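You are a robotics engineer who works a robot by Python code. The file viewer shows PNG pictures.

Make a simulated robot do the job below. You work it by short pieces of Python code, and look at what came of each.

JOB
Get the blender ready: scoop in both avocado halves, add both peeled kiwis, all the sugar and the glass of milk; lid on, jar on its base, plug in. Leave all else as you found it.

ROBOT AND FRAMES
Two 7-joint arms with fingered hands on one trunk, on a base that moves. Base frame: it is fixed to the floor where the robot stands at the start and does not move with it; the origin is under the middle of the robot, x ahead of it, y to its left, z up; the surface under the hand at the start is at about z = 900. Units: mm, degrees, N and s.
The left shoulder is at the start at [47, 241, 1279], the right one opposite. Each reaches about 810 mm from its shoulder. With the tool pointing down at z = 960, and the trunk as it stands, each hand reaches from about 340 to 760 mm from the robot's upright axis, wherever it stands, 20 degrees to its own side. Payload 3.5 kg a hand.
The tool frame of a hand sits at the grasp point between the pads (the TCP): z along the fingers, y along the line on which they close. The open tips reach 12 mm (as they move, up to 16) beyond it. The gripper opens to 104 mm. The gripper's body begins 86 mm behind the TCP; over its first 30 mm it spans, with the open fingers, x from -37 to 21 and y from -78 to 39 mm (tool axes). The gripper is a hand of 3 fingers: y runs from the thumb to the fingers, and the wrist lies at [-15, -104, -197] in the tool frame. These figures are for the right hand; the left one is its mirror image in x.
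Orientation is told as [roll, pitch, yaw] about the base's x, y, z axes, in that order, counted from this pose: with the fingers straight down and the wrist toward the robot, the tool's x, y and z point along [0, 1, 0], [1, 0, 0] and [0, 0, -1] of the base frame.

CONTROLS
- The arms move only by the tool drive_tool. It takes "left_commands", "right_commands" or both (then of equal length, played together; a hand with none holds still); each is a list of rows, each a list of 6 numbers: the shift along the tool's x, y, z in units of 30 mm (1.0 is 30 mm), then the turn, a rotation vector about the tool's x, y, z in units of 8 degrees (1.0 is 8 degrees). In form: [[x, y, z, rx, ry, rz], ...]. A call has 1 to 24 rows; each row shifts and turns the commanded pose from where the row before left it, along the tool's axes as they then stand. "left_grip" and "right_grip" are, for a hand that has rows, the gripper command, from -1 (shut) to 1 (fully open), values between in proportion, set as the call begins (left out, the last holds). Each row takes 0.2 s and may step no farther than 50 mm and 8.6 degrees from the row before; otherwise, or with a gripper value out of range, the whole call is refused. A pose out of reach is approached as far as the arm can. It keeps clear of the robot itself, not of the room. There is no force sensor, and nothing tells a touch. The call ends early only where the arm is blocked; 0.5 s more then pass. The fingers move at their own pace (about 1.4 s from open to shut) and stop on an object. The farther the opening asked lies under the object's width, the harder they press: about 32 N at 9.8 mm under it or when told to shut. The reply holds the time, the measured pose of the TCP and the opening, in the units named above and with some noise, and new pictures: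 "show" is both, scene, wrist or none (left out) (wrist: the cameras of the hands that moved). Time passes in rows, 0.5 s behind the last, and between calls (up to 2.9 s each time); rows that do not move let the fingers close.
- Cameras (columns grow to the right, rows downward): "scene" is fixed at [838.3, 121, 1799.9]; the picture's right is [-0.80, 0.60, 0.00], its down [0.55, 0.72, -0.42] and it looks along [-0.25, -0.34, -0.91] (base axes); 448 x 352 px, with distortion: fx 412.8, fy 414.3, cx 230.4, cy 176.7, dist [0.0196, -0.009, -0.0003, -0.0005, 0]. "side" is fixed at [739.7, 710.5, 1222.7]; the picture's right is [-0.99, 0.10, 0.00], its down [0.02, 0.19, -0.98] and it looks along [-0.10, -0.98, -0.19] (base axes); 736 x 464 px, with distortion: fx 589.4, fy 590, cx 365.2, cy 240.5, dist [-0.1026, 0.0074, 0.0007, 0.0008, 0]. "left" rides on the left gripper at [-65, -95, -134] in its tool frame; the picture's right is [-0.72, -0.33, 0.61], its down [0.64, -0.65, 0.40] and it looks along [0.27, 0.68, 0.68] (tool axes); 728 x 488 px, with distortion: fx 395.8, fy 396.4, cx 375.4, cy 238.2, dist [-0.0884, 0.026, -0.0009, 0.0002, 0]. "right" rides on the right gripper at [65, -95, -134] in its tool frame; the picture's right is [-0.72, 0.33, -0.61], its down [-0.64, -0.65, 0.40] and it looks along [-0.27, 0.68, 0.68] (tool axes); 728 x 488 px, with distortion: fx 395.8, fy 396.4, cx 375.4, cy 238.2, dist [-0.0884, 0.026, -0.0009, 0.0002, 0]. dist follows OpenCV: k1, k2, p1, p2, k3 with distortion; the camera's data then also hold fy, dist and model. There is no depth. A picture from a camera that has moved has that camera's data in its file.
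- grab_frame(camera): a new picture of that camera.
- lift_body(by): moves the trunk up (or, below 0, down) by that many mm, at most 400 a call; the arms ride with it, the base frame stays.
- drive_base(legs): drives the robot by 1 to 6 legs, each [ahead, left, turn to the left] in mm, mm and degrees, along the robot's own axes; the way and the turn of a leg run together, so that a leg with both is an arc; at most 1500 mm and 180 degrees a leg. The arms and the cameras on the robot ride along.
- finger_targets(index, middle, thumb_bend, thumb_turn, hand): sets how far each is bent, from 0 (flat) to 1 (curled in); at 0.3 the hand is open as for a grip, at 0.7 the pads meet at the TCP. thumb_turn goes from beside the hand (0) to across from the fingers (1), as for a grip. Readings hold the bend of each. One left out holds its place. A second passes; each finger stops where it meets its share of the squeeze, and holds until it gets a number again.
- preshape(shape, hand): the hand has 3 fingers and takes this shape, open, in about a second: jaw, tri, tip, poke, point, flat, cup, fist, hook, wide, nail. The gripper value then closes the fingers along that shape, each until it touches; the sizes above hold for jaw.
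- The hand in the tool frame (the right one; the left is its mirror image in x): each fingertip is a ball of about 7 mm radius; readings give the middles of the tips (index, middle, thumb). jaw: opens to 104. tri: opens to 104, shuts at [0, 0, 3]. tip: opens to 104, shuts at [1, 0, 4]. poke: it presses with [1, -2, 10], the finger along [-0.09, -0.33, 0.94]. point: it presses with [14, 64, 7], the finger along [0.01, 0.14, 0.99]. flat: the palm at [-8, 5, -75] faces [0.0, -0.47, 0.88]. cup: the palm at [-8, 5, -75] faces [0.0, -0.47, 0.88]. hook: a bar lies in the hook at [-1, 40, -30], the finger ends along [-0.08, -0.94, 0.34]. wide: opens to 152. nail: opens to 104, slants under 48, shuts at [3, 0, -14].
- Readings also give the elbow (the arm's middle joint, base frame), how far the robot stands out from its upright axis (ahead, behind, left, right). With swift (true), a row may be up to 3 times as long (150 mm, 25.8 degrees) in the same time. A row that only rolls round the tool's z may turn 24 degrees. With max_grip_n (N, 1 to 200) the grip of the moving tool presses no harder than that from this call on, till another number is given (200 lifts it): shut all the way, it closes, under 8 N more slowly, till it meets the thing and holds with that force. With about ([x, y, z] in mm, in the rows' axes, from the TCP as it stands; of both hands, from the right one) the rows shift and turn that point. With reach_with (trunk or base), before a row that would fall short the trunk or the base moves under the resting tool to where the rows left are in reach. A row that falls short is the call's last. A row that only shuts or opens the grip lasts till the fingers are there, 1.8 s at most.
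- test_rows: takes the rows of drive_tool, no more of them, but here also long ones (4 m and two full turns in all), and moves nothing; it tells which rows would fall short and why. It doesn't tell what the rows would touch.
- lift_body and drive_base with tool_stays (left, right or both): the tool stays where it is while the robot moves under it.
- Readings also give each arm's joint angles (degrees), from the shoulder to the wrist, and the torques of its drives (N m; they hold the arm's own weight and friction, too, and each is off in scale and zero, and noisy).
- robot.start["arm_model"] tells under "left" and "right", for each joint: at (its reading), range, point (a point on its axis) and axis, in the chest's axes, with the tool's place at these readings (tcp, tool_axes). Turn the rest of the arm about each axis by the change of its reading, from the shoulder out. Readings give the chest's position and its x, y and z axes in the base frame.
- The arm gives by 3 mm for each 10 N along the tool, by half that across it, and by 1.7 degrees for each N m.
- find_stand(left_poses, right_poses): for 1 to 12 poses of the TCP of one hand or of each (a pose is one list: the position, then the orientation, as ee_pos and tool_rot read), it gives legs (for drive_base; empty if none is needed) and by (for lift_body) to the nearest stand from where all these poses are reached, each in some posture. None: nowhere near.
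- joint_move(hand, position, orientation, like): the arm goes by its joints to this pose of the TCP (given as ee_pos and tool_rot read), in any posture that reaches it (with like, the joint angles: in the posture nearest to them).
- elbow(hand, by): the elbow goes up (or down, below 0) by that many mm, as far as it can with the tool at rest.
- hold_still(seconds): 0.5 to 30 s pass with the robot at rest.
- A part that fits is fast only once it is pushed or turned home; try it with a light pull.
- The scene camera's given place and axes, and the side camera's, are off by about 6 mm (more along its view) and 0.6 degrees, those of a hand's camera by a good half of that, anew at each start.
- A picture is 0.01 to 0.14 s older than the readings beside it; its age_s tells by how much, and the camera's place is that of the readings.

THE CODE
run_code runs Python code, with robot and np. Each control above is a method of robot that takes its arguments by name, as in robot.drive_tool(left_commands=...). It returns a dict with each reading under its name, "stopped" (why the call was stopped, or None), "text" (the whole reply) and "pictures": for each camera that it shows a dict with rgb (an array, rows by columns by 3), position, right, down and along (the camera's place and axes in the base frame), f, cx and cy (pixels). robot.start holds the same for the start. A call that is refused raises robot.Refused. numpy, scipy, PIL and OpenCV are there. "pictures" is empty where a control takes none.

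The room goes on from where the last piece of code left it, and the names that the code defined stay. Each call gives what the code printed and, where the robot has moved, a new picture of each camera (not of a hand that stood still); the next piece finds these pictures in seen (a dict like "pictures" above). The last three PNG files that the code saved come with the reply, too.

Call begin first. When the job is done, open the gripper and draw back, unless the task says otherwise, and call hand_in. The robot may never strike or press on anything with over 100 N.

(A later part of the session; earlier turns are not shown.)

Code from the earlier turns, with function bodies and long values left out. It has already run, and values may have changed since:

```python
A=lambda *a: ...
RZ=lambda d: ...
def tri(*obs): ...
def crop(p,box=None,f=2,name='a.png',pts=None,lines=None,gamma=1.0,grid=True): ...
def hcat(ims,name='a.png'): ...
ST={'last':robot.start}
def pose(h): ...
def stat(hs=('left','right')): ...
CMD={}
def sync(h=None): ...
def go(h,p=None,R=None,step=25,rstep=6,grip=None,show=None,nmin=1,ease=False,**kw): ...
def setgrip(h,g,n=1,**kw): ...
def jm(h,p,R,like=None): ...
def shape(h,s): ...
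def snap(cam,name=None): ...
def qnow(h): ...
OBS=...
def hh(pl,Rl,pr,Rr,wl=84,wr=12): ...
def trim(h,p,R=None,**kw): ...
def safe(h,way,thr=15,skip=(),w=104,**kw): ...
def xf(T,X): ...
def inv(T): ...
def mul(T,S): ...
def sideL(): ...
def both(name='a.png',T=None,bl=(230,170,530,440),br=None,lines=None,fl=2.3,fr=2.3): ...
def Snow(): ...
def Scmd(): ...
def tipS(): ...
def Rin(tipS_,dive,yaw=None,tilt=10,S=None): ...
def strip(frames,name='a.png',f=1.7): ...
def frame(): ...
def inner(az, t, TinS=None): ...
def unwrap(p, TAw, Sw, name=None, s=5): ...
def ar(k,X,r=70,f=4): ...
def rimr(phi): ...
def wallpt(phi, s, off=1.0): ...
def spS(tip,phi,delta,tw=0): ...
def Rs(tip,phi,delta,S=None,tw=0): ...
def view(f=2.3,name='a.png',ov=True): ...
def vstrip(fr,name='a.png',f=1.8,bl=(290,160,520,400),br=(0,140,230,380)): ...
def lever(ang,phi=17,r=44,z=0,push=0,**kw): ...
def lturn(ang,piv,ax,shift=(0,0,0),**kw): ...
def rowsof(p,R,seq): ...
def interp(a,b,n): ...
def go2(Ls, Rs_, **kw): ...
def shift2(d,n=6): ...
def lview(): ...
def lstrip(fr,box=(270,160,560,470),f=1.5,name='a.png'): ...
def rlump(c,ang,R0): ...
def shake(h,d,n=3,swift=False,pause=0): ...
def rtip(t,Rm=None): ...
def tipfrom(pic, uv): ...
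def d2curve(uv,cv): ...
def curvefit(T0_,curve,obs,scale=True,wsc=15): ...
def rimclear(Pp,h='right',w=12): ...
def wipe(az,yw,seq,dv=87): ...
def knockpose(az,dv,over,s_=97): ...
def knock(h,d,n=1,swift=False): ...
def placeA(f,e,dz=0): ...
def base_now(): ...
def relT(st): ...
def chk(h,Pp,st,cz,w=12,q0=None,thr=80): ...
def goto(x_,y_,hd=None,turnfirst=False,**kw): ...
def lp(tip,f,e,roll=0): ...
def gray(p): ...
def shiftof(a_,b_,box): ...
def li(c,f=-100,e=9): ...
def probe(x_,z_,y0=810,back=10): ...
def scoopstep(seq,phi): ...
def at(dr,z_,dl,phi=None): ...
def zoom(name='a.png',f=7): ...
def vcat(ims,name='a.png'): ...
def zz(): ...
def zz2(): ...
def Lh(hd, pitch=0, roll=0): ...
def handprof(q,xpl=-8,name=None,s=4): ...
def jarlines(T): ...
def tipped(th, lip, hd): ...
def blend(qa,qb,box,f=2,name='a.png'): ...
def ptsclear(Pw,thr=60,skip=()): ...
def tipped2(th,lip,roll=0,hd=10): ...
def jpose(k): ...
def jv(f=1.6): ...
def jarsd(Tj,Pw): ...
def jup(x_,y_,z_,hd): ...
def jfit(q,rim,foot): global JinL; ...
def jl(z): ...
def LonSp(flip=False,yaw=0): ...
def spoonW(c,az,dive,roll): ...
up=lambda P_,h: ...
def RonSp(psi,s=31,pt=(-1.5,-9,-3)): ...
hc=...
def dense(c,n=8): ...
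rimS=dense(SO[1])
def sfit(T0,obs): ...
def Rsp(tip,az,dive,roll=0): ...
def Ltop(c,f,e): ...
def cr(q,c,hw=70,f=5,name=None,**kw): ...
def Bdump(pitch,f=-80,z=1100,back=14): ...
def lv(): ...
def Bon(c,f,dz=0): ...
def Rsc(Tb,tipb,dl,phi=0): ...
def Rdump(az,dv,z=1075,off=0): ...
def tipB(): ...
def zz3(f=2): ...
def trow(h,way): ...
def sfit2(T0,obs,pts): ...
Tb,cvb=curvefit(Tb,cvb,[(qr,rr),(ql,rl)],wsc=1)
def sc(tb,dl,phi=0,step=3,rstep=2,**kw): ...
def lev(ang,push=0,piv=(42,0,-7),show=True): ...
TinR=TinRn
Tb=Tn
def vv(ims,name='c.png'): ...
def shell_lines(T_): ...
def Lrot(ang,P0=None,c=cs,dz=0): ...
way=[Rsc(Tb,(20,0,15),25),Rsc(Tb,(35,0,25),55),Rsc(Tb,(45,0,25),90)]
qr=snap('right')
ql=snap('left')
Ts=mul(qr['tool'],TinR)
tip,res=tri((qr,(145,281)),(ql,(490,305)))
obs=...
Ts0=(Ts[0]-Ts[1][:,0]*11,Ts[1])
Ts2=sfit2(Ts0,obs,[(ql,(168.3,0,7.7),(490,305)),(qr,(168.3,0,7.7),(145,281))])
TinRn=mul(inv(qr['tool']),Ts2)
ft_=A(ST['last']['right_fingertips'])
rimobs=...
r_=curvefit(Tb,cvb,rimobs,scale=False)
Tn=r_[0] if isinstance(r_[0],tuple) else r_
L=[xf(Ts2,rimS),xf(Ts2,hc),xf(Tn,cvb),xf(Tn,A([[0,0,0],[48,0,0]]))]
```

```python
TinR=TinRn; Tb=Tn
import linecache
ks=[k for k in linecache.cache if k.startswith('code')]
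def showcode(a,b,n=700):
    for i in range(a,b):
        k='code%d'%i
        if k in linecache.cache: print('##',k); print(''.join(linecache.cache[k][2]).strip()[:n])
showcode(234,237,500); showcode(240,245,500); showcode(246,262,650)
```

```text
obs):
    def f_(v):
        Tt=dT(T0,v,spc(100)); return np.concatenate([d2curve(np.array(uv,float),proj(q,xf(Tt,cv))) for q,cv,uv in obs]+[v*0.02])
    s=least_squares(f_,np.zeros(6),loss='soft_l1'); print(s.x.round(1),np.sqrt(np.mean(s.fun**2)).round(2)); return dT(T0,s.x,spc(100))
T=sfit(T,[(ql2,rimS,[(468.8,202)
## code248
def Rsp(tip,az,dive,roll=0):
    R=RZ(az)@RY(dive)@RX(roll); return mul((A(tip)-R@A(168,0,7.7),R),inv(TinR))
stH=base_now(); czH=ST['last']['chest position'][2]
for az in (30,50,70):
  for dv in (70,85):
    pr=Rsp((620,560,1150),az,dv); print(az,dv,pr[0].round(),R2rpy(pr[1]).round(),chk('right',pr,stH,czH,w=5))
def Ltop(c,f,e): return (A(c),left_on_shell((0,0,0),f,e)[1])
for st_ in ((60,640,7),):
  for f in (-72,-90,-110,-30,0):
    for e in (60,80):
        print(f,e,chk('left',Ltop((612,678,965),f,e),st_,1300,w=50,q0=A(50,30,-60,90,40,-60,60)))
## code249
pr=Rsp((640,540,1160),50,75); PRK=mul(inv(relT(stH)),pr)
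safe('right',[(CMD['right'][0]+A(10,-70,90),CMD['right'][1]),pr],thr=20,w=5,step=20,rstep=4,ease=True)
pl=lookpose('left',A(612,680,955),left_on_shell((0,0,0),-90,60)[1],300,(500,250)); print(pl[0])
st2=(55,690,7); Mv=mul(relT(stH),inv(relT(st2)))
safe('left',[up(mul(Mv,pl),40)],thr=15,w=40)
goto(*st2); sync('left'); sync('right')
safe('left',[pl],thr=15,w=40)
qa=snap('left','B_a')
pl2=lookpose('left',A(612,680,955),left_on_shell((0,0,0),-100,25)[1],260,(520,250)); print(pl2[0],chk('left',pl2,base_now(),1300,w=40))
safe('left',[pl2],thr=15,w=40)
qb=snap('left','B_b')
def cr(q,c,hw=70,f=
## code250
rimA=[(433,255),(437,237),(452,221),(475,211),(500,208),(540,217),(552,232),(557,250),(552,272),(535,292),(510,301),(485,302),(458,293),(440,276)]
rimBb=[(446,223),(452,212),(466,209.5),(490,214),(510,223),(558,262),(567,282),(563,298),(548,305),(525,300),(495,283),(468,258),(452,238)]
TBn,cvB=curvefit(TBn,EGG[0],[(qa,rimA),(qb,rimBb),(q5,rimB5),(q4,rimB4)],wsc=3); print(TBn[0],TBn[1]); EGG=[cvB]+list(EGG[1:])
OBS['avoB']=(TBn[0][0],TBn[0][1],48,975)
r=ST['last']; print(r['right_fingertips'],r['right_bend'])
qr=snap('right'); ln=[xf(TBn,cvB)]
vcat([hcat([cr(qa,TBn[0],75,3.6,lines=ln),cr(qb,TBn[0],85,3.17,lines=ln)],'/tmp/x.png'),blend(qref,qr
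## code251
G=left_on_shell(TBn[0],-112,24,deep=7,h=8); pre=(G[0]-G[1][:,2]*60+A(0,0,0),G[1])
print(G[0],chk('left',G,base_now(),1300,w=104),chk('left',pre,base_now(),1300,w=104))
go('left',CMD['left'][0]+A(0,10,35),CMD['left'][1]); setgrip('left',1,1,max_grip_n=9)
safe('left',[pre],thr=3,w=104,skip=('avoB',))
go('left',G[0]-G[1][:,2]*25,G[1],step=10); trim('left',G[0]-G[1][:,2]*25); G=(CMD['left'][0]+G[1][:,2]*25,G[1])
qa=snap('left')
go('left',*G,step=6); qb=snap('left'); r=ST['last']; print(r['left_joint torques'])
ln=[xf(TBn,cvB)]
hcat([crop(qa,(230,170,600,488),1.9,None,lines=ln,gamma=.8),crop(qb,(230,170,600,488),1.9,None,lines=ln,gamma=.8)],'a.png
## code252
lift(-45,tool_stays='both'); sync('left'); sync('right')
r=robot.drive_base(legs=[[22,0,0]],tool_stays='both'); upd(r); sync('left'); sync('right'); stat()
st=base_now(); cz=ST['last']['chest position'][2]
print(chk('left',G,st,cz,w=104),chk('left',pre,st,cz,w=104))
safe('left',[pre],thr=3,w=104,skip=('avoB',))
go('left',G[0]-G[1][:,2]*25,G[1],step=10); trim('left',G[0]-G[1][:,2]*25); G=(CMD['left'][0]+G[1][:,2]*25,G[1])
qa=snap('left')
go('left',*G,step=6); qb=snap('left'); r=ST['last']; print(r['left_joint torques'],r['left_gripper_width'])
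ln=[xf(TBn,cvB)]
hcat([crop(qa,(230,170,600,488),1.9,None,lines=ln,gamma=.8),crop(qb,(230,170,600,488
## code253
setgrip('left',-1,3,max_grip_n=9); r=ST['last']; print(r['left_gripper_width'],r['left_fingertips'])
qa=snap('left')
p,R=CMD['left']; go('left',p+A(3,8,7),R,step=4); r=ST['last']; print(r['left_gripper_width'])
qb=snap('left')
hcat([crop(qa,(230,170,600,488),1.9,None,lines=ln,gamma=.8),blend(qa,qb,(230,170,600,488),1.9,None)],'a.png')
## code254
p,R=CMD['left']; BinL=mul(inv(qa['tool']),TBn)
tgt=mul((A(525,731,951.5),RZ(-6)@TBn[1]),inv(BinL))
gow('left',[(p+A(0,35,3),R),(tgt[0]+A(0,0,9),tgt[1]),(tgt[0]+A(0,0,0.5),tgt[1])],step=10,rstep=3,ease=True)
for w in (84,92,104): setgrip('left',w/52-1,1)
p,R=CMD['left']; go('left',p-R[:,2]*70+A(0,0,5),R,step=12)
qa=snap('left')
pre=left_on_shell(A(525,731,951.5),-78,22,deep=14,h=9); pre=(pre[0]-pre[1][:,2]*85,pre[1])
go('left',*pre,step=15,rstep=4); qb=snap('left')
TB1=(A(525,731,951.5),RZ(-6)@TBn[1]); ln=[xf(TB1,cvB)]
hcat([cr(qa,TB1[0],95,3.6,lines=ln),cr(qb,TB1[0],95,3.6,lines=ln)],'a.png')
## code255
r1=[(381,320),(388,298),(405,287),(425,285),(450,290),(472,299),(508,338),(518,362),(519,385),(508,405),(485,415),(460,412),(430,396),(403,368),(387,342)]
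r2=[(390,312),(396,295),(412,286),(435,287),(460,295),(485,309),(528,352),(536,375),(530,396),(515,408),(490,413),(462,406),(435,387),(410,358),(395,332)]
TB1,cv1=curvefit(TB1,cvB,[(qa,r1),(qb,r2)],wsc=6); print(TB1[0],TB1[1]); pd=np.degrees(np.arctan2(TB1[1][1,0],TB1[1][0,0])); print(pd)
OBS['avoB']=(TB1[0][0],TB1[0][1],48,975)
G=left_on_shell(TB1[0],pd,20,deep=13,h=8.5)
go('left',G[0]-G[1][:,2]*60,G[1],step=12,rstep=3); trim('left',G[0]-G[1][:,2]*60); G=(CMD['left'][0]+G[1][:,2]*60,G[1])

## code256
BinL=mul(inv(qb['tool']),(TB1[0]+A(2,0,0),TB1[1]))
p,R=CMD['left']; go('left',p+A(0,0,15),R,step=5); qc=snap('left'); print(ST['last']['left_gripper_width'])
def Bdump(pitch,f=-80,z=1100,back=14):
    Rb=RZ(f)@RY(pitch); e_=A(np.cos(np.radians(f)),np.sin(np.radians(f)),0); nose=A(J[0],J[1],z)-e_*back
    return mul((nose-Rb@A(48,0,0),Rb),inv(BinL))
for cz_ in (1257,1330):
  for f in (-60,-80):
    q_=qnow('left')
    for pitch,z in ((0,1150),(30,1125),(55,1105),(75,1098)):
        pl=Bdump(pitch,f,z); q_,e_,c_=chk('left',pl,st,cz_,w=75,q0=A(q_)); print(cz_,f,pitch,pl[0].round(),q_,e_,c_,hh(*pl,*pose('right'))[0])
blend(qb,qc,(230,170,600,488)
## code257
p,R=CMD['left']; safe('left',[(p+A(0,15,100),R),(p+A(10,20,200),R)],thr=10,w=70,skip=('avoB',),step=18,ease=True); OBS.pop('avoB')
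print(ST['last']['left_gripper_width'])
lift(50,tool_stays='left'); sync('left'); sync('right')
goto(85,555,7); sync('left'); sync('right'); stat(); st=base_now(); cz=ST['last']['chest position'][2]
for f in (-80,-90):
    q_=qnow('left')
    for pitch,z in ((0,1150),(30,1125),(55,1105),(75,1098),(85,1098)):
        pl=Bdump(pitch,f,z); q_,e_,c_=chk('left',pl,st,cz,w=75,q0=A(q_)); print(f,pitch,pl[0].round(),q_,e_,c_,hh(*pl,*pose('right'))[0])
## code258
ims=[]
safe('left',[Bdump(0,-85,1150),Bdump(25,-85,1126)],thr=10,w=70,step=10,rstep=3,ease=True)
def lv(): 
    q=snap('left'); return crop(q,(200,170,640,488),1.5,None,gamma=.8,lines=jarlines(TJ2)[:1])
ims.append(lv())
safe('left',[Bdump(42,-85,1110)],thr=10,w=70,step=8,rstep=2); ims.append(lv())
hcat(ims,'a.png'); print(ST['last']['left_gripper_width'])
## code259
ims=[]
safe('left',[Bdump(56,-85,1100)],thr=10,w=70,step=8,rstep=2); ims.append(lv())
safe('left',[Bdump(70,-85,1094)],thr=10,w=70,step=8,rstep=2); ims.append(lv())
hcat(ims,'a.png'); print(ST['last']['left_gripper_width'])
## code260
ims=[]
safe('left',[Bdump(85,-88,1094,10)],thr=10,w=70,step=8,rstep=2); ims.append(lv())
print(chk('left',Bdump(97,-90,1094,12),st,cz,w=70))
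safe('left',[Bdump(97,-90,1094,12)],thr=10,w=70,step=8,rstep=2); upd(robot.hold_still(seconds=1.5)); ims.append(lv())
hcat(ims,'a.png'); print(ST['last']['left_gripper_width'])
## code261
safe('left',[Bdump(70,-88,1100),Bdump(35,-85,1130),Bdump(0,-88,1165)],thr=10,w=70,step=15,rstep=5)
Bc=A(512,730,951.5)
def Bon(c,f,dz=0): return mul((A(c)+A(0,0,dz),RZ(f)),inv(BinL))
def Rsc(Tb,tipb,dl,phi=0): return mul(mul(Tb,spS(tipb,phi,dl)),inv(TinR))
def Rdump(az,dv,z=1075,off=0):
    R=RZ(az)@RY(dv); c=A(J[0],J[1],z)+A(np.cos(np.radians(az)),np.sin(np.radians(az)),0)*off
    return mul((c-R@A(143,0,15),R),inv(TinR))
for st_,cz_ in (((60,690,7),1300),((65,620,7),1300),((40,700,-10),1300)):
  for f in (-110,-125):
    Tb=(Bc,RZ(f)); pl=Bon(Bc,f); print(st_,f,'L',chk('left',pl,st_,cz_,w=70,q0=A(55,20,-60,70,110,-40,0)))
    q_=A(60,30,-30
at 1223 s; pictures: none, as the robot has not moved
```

```python
idx=[int(k[4:]) for k in ks if ('Rsc' in ''.join(linecache.cache[k][2]) or 'spS(' in ''.join(linecache.cache[k][2]) or 'sc((' in ''.join(linecache.cache[k][2]))]
print(idx)
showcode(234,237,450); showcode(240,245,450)
```

```text
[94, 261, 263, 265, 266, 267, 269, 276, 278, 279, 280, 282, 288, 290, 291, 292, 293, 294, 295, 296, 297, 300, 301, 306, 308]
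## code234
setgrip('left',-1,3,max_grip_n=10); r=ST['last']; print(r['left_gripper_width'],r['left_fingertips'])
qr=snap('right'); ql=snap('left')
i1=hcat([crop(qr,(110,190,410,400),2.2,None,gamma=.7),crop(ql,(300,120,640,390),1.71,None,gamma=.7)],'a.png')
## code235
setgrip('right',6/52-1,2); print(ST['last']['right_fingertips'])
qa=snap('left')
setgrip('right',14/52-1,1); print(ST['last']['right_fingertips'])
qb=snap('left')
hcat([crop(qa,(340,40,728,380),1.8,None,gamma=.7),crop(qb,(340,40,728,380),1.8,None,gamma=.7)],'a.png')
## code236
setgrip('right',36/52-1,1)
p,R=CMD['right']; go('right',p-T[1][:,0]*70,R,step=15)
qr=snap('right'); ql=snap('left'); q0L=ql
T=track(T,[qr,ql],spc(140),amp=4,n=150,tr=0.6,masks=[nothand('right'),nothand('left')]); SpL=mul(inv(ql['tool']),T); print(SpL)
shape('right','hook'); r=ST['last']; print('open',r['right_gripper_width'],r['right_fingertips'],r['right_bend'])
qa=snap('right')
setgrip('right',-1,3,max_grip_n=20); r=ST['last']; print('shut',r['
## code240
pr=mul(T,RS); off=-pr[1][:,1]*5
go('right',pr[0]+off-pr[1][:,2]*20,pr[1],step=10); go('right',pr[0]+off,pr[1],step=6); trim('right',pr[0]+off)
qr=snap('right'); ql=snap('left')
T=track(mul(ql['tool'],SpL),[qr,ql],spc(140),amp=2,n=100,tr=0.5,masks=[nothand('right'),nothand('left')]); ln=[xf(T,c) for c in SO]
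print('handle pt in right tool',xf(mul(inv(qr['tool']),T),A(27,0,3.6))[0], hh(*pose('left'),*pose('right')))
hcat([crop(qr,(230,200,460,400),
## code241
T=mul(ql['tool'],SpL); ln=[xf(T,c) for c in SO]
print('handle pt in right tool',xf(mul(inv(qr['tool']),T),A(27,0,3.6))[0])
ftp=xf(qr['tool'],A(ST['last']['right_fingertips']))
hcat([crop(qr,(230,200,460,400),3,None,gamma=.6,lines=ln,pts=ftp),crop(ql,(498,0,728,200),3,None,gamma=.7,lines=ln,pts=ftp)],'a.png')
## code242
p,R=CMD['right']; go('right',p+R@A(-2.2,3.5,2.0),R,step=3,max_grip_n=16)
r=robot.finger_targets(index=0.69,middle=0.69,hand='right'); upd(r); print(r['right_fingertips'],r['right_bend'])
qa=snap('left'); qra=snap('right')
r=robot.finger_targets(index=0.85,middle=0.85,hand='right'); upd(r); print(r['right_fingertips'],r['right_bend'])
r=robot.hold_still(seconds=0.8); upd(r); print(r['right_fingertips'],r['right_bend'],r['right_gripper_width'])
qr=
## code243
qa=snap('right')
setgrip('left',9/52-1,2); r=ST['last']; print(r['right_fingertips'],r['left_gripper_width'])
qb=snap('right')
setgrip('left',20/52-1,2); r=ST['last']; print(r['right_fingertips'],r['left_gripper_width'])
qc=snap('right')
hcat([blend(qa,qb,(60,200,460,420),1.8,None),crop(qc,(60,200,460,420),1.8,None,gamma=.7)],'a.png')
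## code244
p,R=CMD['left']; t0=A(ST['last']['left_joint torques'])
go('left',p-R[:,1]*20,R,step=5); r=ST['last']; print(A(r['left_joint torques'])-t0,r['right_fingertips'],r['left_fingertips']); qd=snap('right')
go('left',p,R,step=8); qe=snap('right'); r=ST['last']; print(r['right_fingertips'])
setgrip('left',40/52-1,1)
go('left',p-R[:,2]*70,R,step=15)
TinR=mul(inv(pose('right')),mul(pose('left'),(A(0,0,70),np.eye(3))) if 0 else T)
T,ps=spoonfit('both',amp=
at 1223 s; pictures: none, as the robot has not moved
```

```python
p,R=CMD['right']; safe('right',[(p+A(-5,-10,50),R)],thr=8,w=10,step=12)
for w in (66,80,92,104): setgrip('left',w/52-1,1)
qa=snap('right')
p,R=CMD['left']; go('left',p-R[:,2]*30+A(0,0,2),R,step=6); qb=snap('right')
go('left',p-R[:,2]*95+A(0,0,10),R,step=12)
qr=snap('right'); ql=snap('left')
hcat([cr(qa,Tb[0],90,3),cr(qb,Tb[0],90,3),cr(qr,Tb[0],90,3)],'a.png')
```

```text
right at [ 502.6  657.4 1152.6] [-28.1 -10.4  44. ] w 2.1 err [ 1.12 -2.53 -1.07] [ 0.22 -0.29  0.34]
left at [512.1 725.3 946.1] [-77.3   4.7   8.2] w 65.4 err [ 0.18  0.11 -0.99] [ 0.06 -0.17  0.02]
left at [512.1 725.4 945.9] [-77.3   4.7   8.2] w 78.6 err [ 0.18  0.21 -1.19] [ 0.06 -0.17  0.02]
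left at [512.  725.4 945.9] [-77.3   4.7   8.2] w 91.0 err [ 0.08  0.21 -1.19] [ 0.06 -0.17  0.02]
left at [513.5 724.5 946.5] [-77.4   4.6   8.2] w 101.5 err [ 1.58 -0.69 -0.59] [-0.02 -0.29  0.03]
left at [507.  755.3 953.4] [-77.3   4.6   8.2] w 98.1 err [-1.31  1.06 -2.24] [ 0.07 -0.27  0.02]
left at [501.4 818.  976.8] [-77.3   4.6   8.2] w 98.2 err [ 0.91  0.81 -1.04] [ 0.07 -0.27  0.02]
at 1231 s; pictures: scene, right, left, side, a.png
```

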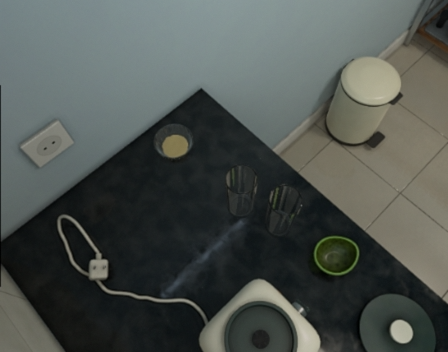

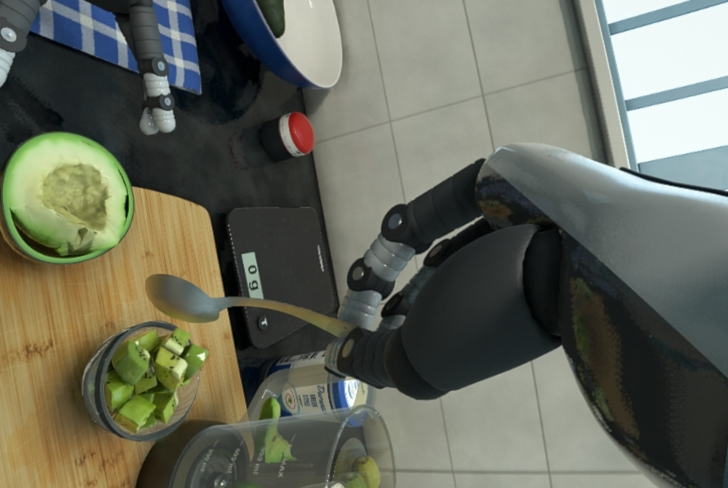

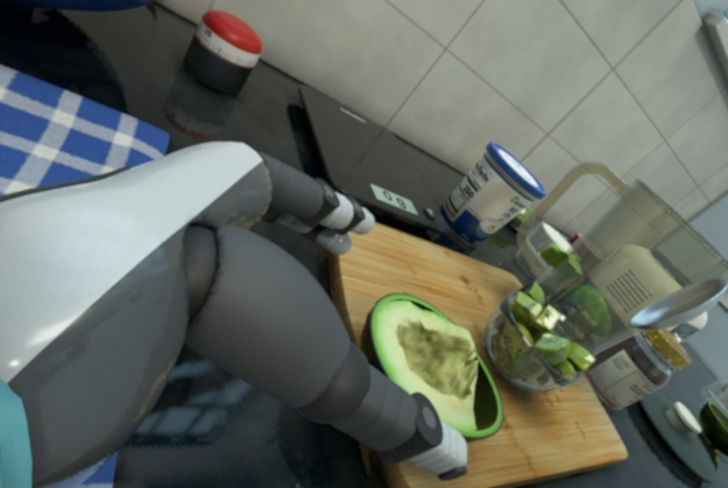

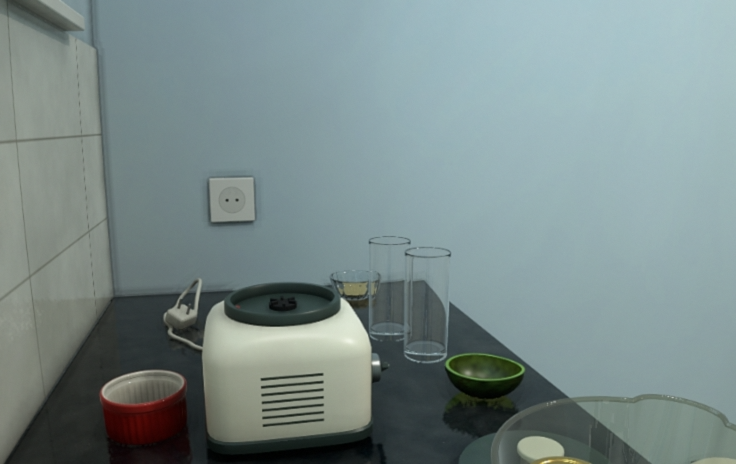

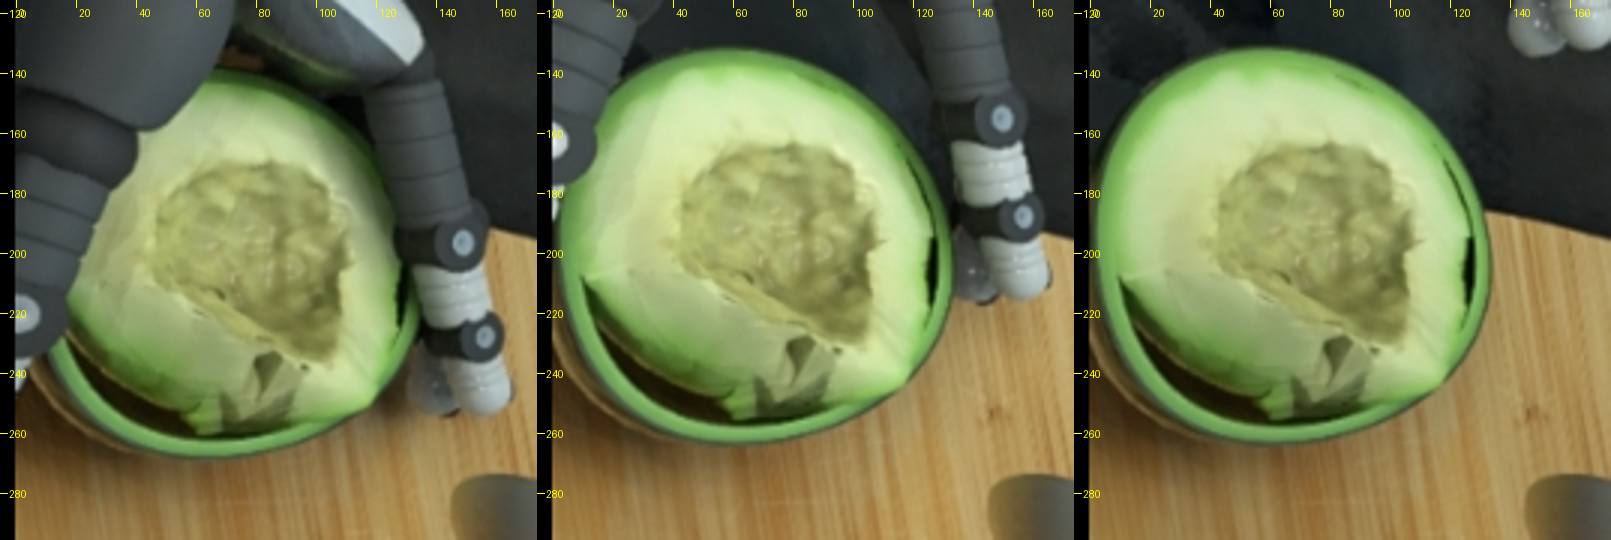

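```python
rimobs=[(qr,[(60,131),(38,135),(18,151),(5,175),(2,200),(8,230),(25,250),(50,262),(75,263),(100,254),(122,236),(132,212),(130,183),(116,158),(95,140)]),
        (ql,[(371,315),(376,300),(392,294),(415,299),(440,313),(490,372),(500,398),(503,420),(495,435),(478,439),(385,363),(374,338)])]
r_=curvefit((A(512,750,953),RZ(-130)),cvb,rimobs,wsc=6); TB2,cv2=r_
print(TB2[0].round(1),TB2[1].round(2))
L=[xf(TB2,cv2),xf(TB2,A([[0,0,0],[48,0,0]]))]
hcat([cr(qr,TB2[0],90,4,lines=L),cr(ql,TB2[0],90,4,lines=L)],'a.png')
st=base_now(); cz=ST['last']['chest position'][2]
for c in [(520,830,1080),(560,850,1080)]:
  for az in (50,65):
    for dive,roll in ((40,30),(40,15),(25,30)):
        Ts=spoonW(c,az,dive,roll); pl=mul(Ts,LonSp()); pr=mul(Ts,inv(TinR)); pr2=mul(Ts,RonSp(43,27))
        a=chk('left',pl,st,cz,w=40,q0=qnow('left')); b=chk('right',pr,st,cz,w=10,q0=qnow('right')); b2=chk('right',pr2,st,cz,w=10,q0=qnow('right'))
        print(c,az,dive,roll,a[:2],b[:2],b2[1],hh(*pl,*pr)[0])
```

```text
rms 1.25 scale [1.01 1.11]
[507.5 755.8 952.1] [[-0.66  0.75  0.07]
 [-0.75 -0.66 -0.02]
 [ 0.03 -0.06  1.  ]]
(520, 830, 1080) 50 40 30 ([20, 62, -46, 112, 96, 24, -1], 0.0) ([61, -2, -76, 103, -16, -83, 63], 0.0) 0.0 61
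(520, 830, 1080) 50 40 15 ([16, 54, -48, 109, 88, 41, -3], 0.0) ([59, 3, -78, 106, -22, -71, 55], 0.0) 0.2 61
(520, 830, 1080) 50 25 30 ([20, 62, -47, 113, 93, 24, -13], 0.1) ([47, 3, -76, 106, -38, -72, 74], 0.0) 0.0 61
(520, 830, 1080) 65 40 30 ([29, 61, -63, 120, 120, 49, -27], 0.0) ([58, 6, -69, 105, -6, -62, 52], 0.0) 0.1 61
(520, 830, 1080) 65 40 15 ([21, 50, -58, 113, 104, 60, -25], 0.0) ([55, 10, -69, 106, -9, -47, 43], 0.0) 0.0 61
(520, 830, 1080) 65 25 30 ([33, 62, -67, 120, 119, 49, -40], 0.0) ([42, 9, -63, 107, -25, -46, 63], 0.0) 0.0 61
(560, 850, 1080) 50 40 30 ([24, 60, -45, 103, 82, 20, 16], 0.0) ([62, -7, -74, 91, -16, -76, 63], 0.0) 0.0 61
(560, 850, 1080) 50 40 15 ([19, 52, -45, 101, 83, 37, 7], 0.1) ([60, -2, -76, 94, -21, -64, 56], 0.0) 0.2 61
(560, 850, 1080) 50 25 30 ([24, 60, -44, 104, 77, 19, 5], 0.0) ([49, -2, -73, 95, -38, -66, 76], 0.0) 0.0 61
(560, 850, 1080) 65 40 30 ([32, 61, -61, 112, 119, 42, -22], 0.0) ([60, 0, -68, 92, -5, -55, 51], 0.0) 0.1 61
(560, 850, 1080) 65 40 15 ([24, 50, -56, 106, 104, 55, -19], 0.0) ([58, 4, -67, 93, -8, -41, 42], 0.1) 0.0 61
(560, 850, 1080) 65 25 30 ([36, 62, -65, 112, 118, 43, -34], 0.0) ([45, 3, -61, 95, -25, -40, 62], 0.1) 0.0 61
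at 1231 s; pictures: a.png
```

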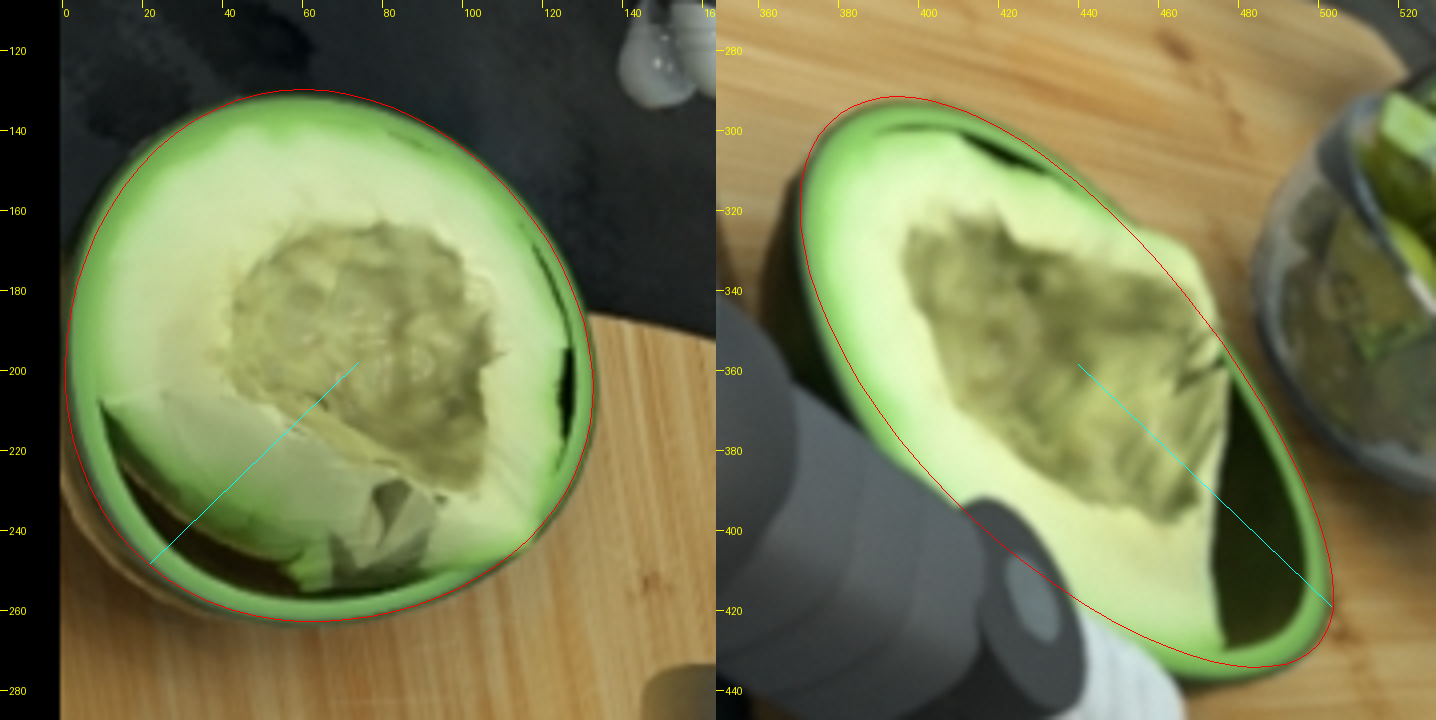

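```python
OBS['avoB']=(507.5,755.8,48,953)
for e in (90,75):
    q_=qnow('left')
    for f in (-131,-155,-175,-100,-70,-41,-10,20,49):
        c=(507.5,755.8,945) if f<=-131 else (520,730,950)
        r_=chk('left',Ltop(c,f,e),st,cz,w=100,q0=A(q_)); print(e,f,r_); 
        if r_[1]<1: q_=r_[0]
print(pose('right')[0])
```

```text
90 -131 ([67, 41, -86, 99, 46, -49, 38], 0.0, {'counter': (27, 'hand8'), 'kbowl': (32, 'hand7'), 'avoB': (-6, 'hand8')})
90 -155 ([74, 41, -92, 90, 78, -38, -6], 0.0, {'counter': (27, 'hand8'), 'kbowl': (19, 'hand7'), 'avoB': (-6, 'hand8')})
90 -175 ([73, 38, -89, 80, 101, -46, -45], 0.0, {'counter': (27, 'hand8'), 'kbowl': (20, 'hand7'), 'avoB': (-6, 'hand8')})
90 -100 ([68, 30, -86, 97, 31, -71, 75], 0.0, {'counter': (32, 'hand8'), 'kbowl': (35, 'hand6'), 'avoB': (-10, 'hand11')})
90 -70 ([66, 20, -82, 90, 27, -93, 98], 0.0, {'counter': (32, 'hand8'), 'kbowl': (52, 'hand5'), 'avoB': (3, 'hand8')})
90 -41 ([64, 10, -77, 76, 27, -108, 116], 0.0, {'counter': (32, 'hand8'), 'kbowl': (34, 'hand10'), 'jar': (40, 'hand12'), 'avoB': (-11, 'hand8')})
90 -10 ([70, -1, -80, 52, 42, -112, 139], 0.1, {'counter': (32, 'hand8'), 'kbowl': (7, 'hand10'), 'jar': (7, 'hand12'), 'jarh': (65, 'hand12'), 'avoB': (-21, 'hand8')})
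90 20 ([74, -12, -77, 22, 50, -112, 153], 9.0, {'counter': (32, 'hand8'), 'kbowl': (-4, 'hand10'), 'jar': (28, 'hand0'), 'jarh': (40, 'hand12'), 'avoB': (-21, 'hand8')})
90 49 ([74, -9, -66, 22, 53, -113, 170], 31.5, {'counter': (32, 'hand8'), 'kbowl': (11, 'hand10'), 'jar': (31, 'hand0'), 'jarh': (56, 'hand0'), 'avoB': (-21, 'hand8')})
75 -131 ([105, 29, -145, 91, 75, -2, 53], 0.2, {'counter': (27, 'hand8'), 'kbowl': (35, 'hand8'), 'avoB': (-6, 'hand8')})
75 -155 ([82, 37, -105, 76, 121, -37, -32], 0.0, {'counter': (27, 'hand8'), 'kbowl': (20, 'hand7'), 'avoB': (-6, 'hand8')})
75 -175 ([78, 29, -98, 59, 128, -57, -58], 0.1, {'counter': (27, 'hand8'), 'kbowl': (18, 'hand7'), 'avoB': (-6, 'hand8')})
75 -100 ([101, 29, -145, 94, 162, 20, -13], 53.7, {'counter': (32, 'hand8'), 'kbowl': (40, 'hand8'), 'avoB': (-9, 'hand11')})
75 -70 ([95, 31, -145, 102, 162, 43, 2], 106.4, {'counter': (32, 'hand8'), 'kbowl': (67, 'hand11'), 'avoB': (3, 'hand8')})
75 -41 ([32, -1, -37, 90, 158, 102, -88], 0.1, {'counter': (32, 'hand8'), 'kbowl': (39, 'hand11'), 'jar': (79, 'hand12'), 'avoB': (-11, 'hand8')})
75 -10 ([39, -13, -31, 70, 146, 113, -65], 0.0, {'counter': (32, 'hand8'), 'kbowl': (10, 'hand11'), 'jar': (34, 'hand12'), 'avoB': (-21, 'hand8')})
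75 20 ([61, -21, -24, 27, 158, 113, -30], 40.7, {'counter': (32, 'hand8'), 'kbowl': (-4, 'hand10'), 'jar': (31, 'hand12'), 'jarh': (64, 'hand12'), 'avoB': (-21, 'hand8')})
75 49 ([65, -21, -6, 22, 156, 113, -6], 31.0, {'counter': (32, 'hand8'), 'kbowl': (4, 'hand10'), 'jar': (7, 'hand0'), 'jarh': (66, 'hand12'), 'avoB': (-21, 'hand8')})
[ 502.6  657.6 1152.5]
at 1231 s; pictures: none, as the robot has not moved
```

```python
cB=A(507.5,755.8,943); F0=-48
G=Ltop(cB,F0,90)
q_=qnow('left')
for P_ in [Ltop(cB+A(0,20,90),-70,60),Ltop(cB+A(0,0,70),F0,90),G]:
    r_=chk('left',P_,st,cz,w=120,q0=A(q_)); q_=r_[0]; print(r_,hh(*P_,*pose('right'))[0])
p,R=CMD['right']; safe('right',[(p+A(0,-70,30),R)],thr=8,w=10,step=15)
way=[(CMD['left'][0]+A(0,0,50),CMD['left'][1]),Ltop(cB+A(0,30,100),-85,60),Ltop(cB+A(0,0,75),-85,90),Ltop(cB+A(0,0,60),F0,90)]
print(trow('left',way))
```

```text
([105, 46, -145, 119, 162, 48, 0], 73.3, {'avoB': (66, 'hand8')}) 48
([34, -13, -22, 93, 142, 112, -122], 0.0, {'kbowl': (78, 'hand11'), 'avoB': (45, 'hand8')}) -26
([29, -11, -22, 87, 143, 102, -115], 0.1, {'counter': (25, 'hand8'), 'kbowl': (65, 'hand9'), 'jar': (79, 'hand12'), 'avoB': (3, 'hand7')}) 16
right at [ 500.9  588.3 1183. ] [-28.4 -10.4  44. ] w 1.7 err [-0.58 -1.63 -0.67] [ 0.   -0.49  0.29]
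every row is in reach
left fingertips at the last pose, as now bent (base frame): [[557.0, 788.0, 998.0], [546.0, 802.0, 997.0], [464.0, 716.0, 999.0]]
at 1232 s; pictures: scene, right, side
```

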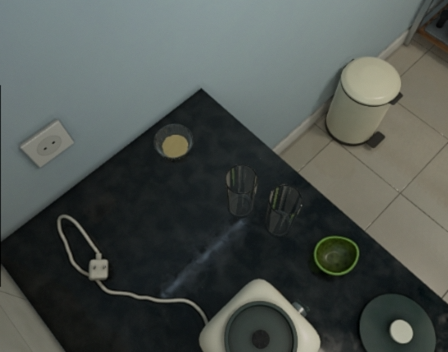

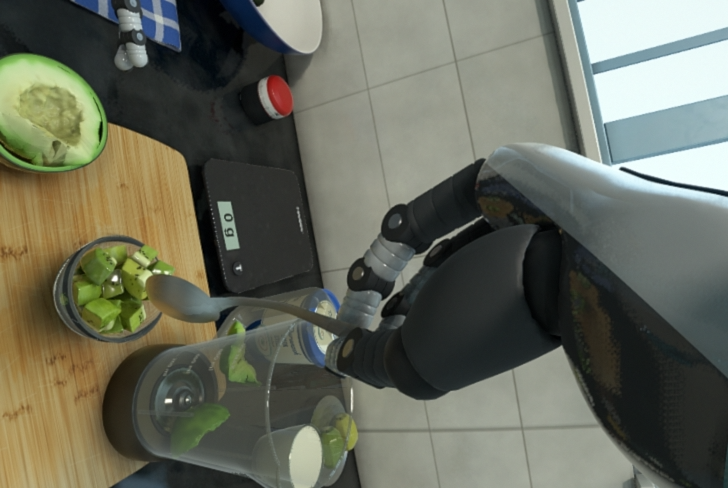

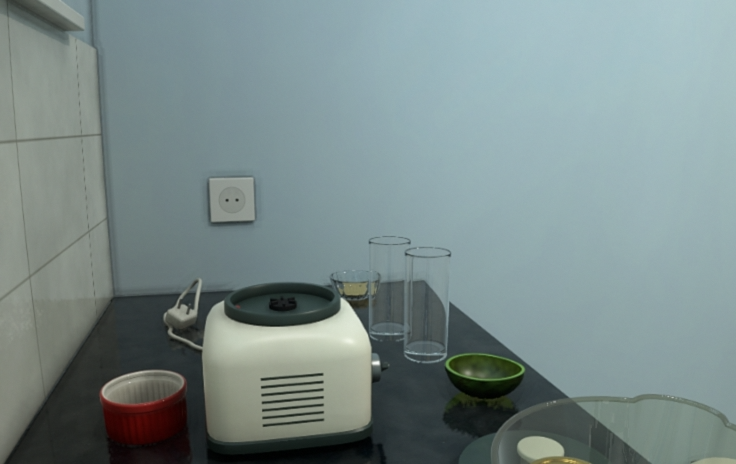

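```python
p,R=CMD['right']; way=[(p+A(0,0,60),R),(A(490,430,1250),R)]
print(trow('right',way)); safe('right',way,thr=15,w=10,step=18,ease=True)
p,R=CMD['left']; safe('left',[(p+A(10,0,130),R)],thr=10,w=104,step=20)
P1=Ltop(A(520,790,1085),-95,90)
jm('left',P1[0],P1[1],like=[75,27,-85,95,30,-78,83]); sync('left'); stat()
for P_ in [Ltop(cB+A(0,0,70),F0,90),G]:
    r_=chk('left',P_,st,cz,w=120,q0=qnow('left')); print(r_,hh(*P_,*pose('right'))[0])
print(trow('left',[Ltop(cB+A(0,0,60),F0,90),G,Ltop(cB+A(-3,-10,10),-110,90),Ltop(cB+A(-7,-20,10),-178,90)]))
```

```text
every row is in reach
right fingertips at the last pose, as now bent (base frame): [[482.0, 432.0, 1249.0], [486.0, 418.0, 1259.0], [481.0, 417.0, 1242.0]]
right at [ 492.2  429.9 1248.4] [-28.4 -10.4  44. ] w 1.7 err [ 2.2 -0.1 -1.6] [ 0.   -0.49  0.29]
left at [ 511.3  817.4 1104.7] [-77.3   4.6   8.3] w 98.2 err [ 0.81  0.21 -3.14] [ 0.08 -0.27  0.12]
left [520.2, 789.3, 1084.9] [-0.1, 0.1, -5.0] w 98.2 q [78.8, 42.0, -76.5, 111.1, 46.1, -85.3, 71.5] elb [329.3, 1076.8, 1251.7]
t 1241.5 base [-19.5, 713.1, -9.9] chest [2.8, 708.0, 1307.8]
left [520.2, 789.3, 1084.9] [-0.1, 0.1, -5.0] w 98.2 q [78.8, 42.0, -76.5, 111.1, 46.1, -85.3, 71.5] elb [329.3, 1076.8, 1251.7]
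right [491.3, 429.3, 1249.6] [-28.4, -10.4, 44.0] w 1.7 q [79.9, 47.4, -52.1, 110.3, 62.5, -72.2, -4.4] elb [159.5, 225.3, 1272.1]
t 1241.5 base [-19.5, 713.1, -9.9] chest [2.8, 708.0, 1307.8]
([71, 19, -79, 93, 36, -113, 115], 0.2, {'kbowl': (78, 'hand11'), 'avoB': (45, 'hand8')}) 178
([65, 18, -82, 87, 30, -105, 116], 0.0, {'counter': (25, 'hand8'), 'kbowl': (65, 'hand9'), 'jar': (79, 'hand12'), 'avoB': (3, 'hand7')}) 221
every row is in reach
left fingertips at the last pose, as now bent (base frame): [[494.0, 678.0, 950.0], [512.0, 678.0, 949.0], [499.0, 796.0, 951.0]]
at 1242 s; pictures: scene, right, left, side
```

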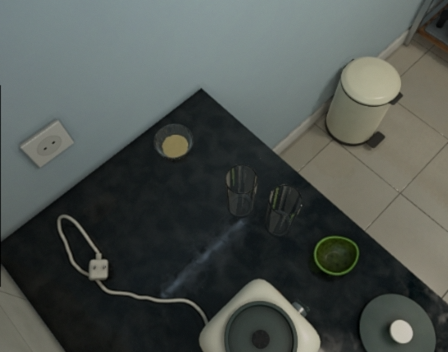

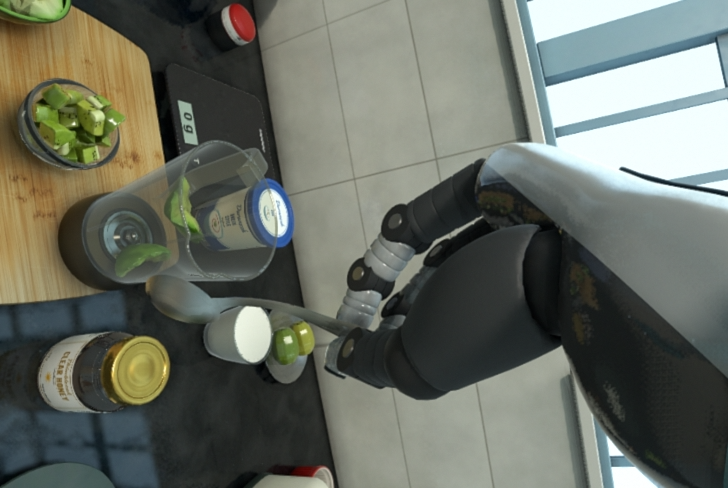

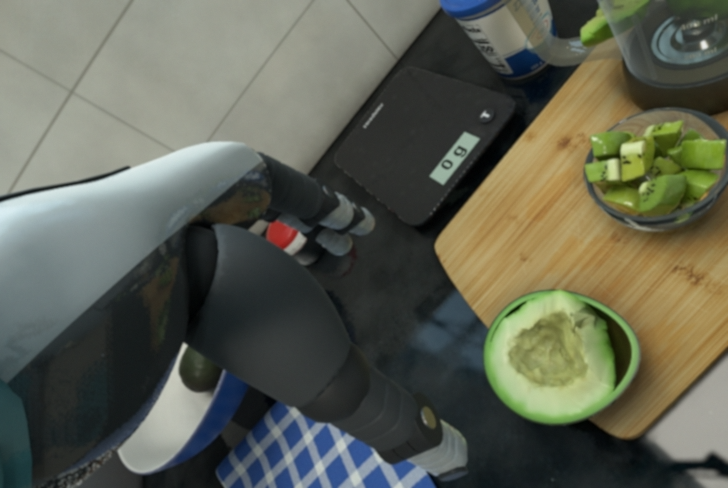

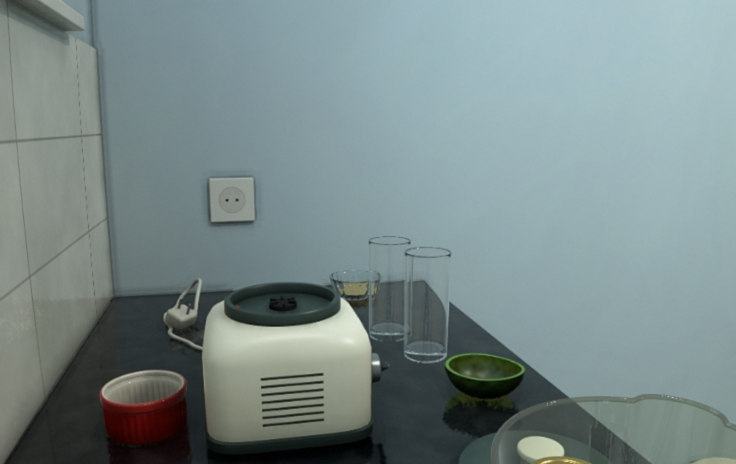

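```python
q3=snap('left')
rim3=[(484,358),(490,332),(508,308),(532,293),(560,290),(590,297),(617,315),(635,337),(641,355),(636,375),(618,398),(590,416),(558,425),(528,419),(503,402),(489,381)]
TB2,cv2=curvefit(TB2,cvb,rimobs+[(q3,rim3)],wsc=3); print(TB2[0].round(1),TB2[1].round(2),cv2.max(0),cv2.min(0))
L=[xf(TB2,cv2),xf(TB2,A([[0,0,0],[48,0,0]]))]
a=cr(q3,TB2[0],100,3.5,lines=L)
shape('left','wide'); setgrip('left',126/76-1,1,max_grip_n=8); print(ST['last']['left_fingertips'])
cB=A(TB2[0][0],TB2[0][1],941); G=Ltop(cB,F0,90)
safe('left',[Ltop(cB+A(0,0,70),-65,90),Ltop(cB+A(0,0,30),F0,90)],thr=5,w=126,skip=('avoB',),step=15)
trim('left',cB+A(0,0,30)); q4=snap('left')
hcat([a,cr(q4,TB2[0],150,2.33,lines=L)],'a.png')
```

```text
rms 1.98 scale [1.   1.11]
[506.  756.6 952.8] [[-0.69  0.72  0.07]
 [-0.72 -0.69 -0.02]
 [ 0.04 -0.07  1.  ]] [48.1  42.27  0.  ] [-48.1  -42.27   0.  ]
left at [ 519.9  789.4 1084.8] [-0.1  0.2 -5.1] w 126.9 err [-0.3  0.1 -0.1] [ 0.01  0.1  -0.1 ]
[[-5.7, 69.8, -3.5], [11.1, 70.0, -2.0], [0.1, -71.8, -4.9]]
left at [506.  756.9 972.3] [-0.3 -0.1 41.9] w 124.1 err [-0.01  0.31  1.3 ] [-0.16 -0.27 -0.1 ]
left at [504.9 755.9 971.1] [-0.2 -0.1 41.9] w 124.1 err [-1.13 -0.38  1.4 ] [-0.08 -0.21 -0.1 ]
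at 1247 s; pictures: scene, left, side, a.png
```

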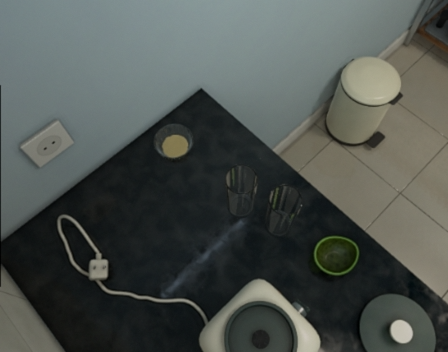

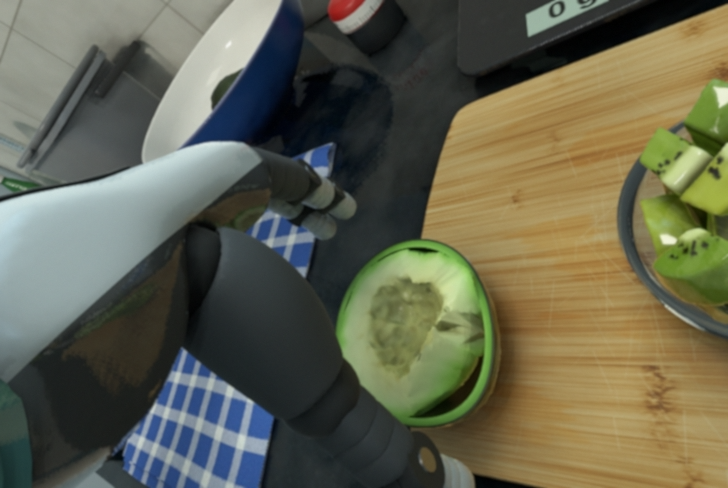

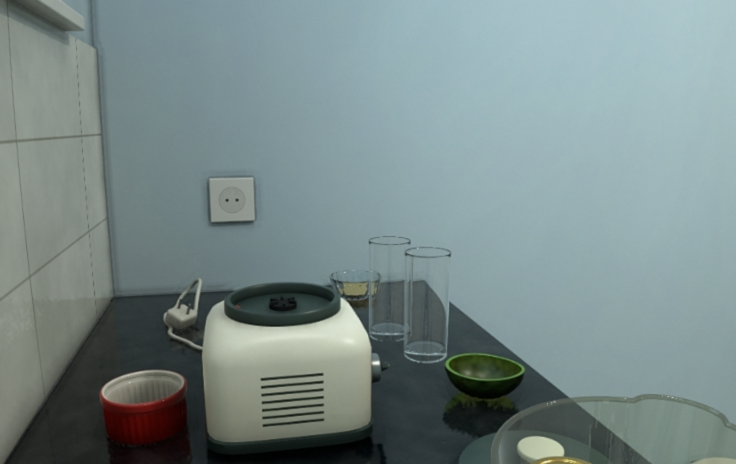

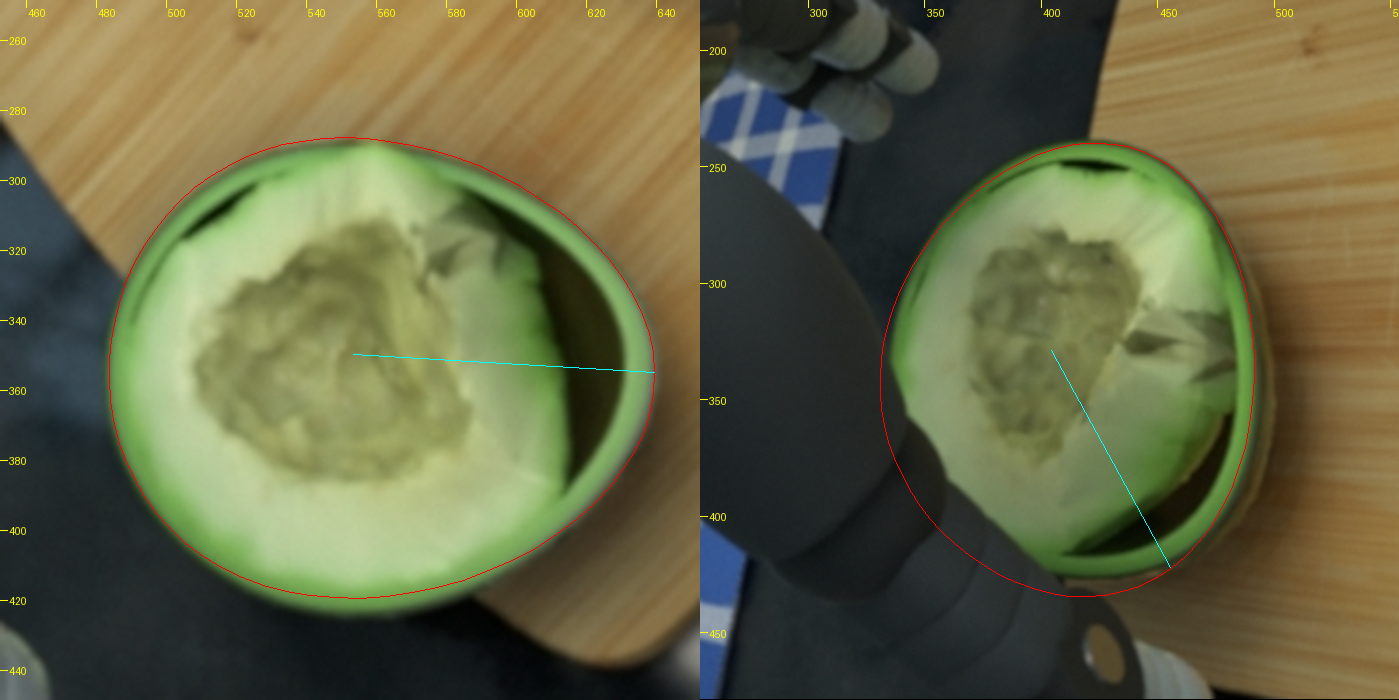

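```python
p,R=CMD['left']; go('left',p+A(1,0.5,-31),R,step=6)
setgrip('left',104/76-1,1); setgrip('left',-1,3,max_grip_n=8); r=ST['last']; print(r['left_gripper_width'],r['left_fingertips']); qa=snap('left')
p,R=CMD['left']; go('left',p+A(0,-3,9),R,step=3); r=ST['last']; print(r['left_gripper_width']); qb=snap('left')
hcat([crop(qa,(250,170,560,460),2.3,None),crop(qb,(250,170,560,460),2.3,None)],'a.png')
```

```text
left at [506.4 757.9 938.9] [-0.2 -0.1 41.9] w 124.1 err [-0.63  1.12  0.2 ] [-0.08 -0.21 -0.1 ]
left at [506.2 757.6 939.7] [-0.3  0.  41.9] w 100.9 err [-0.83  0.82  1.  ] [-0.22 -0.2  -0.1 ]
left at [506.6 757.9 939.8] [-0.3  0.  41.9] w 92.7 err [-0.43  1.12  1.1 ] [-0.22 -0.2  -0.1 ]
92.7 [[-6.3, 58.0, 3.2], [10.7, 47.9, 4.4], [-0.3, -49.7, 3.9]]
left at [507.5 755.6 948.4] [-0.3  0.  41.9] w 87.6 err [0.47 1.82 0.7 ] [-0.22 -0.2  -0.1 ]
87.6
at 1253 s; pictures: scene, left, side, a.png
```

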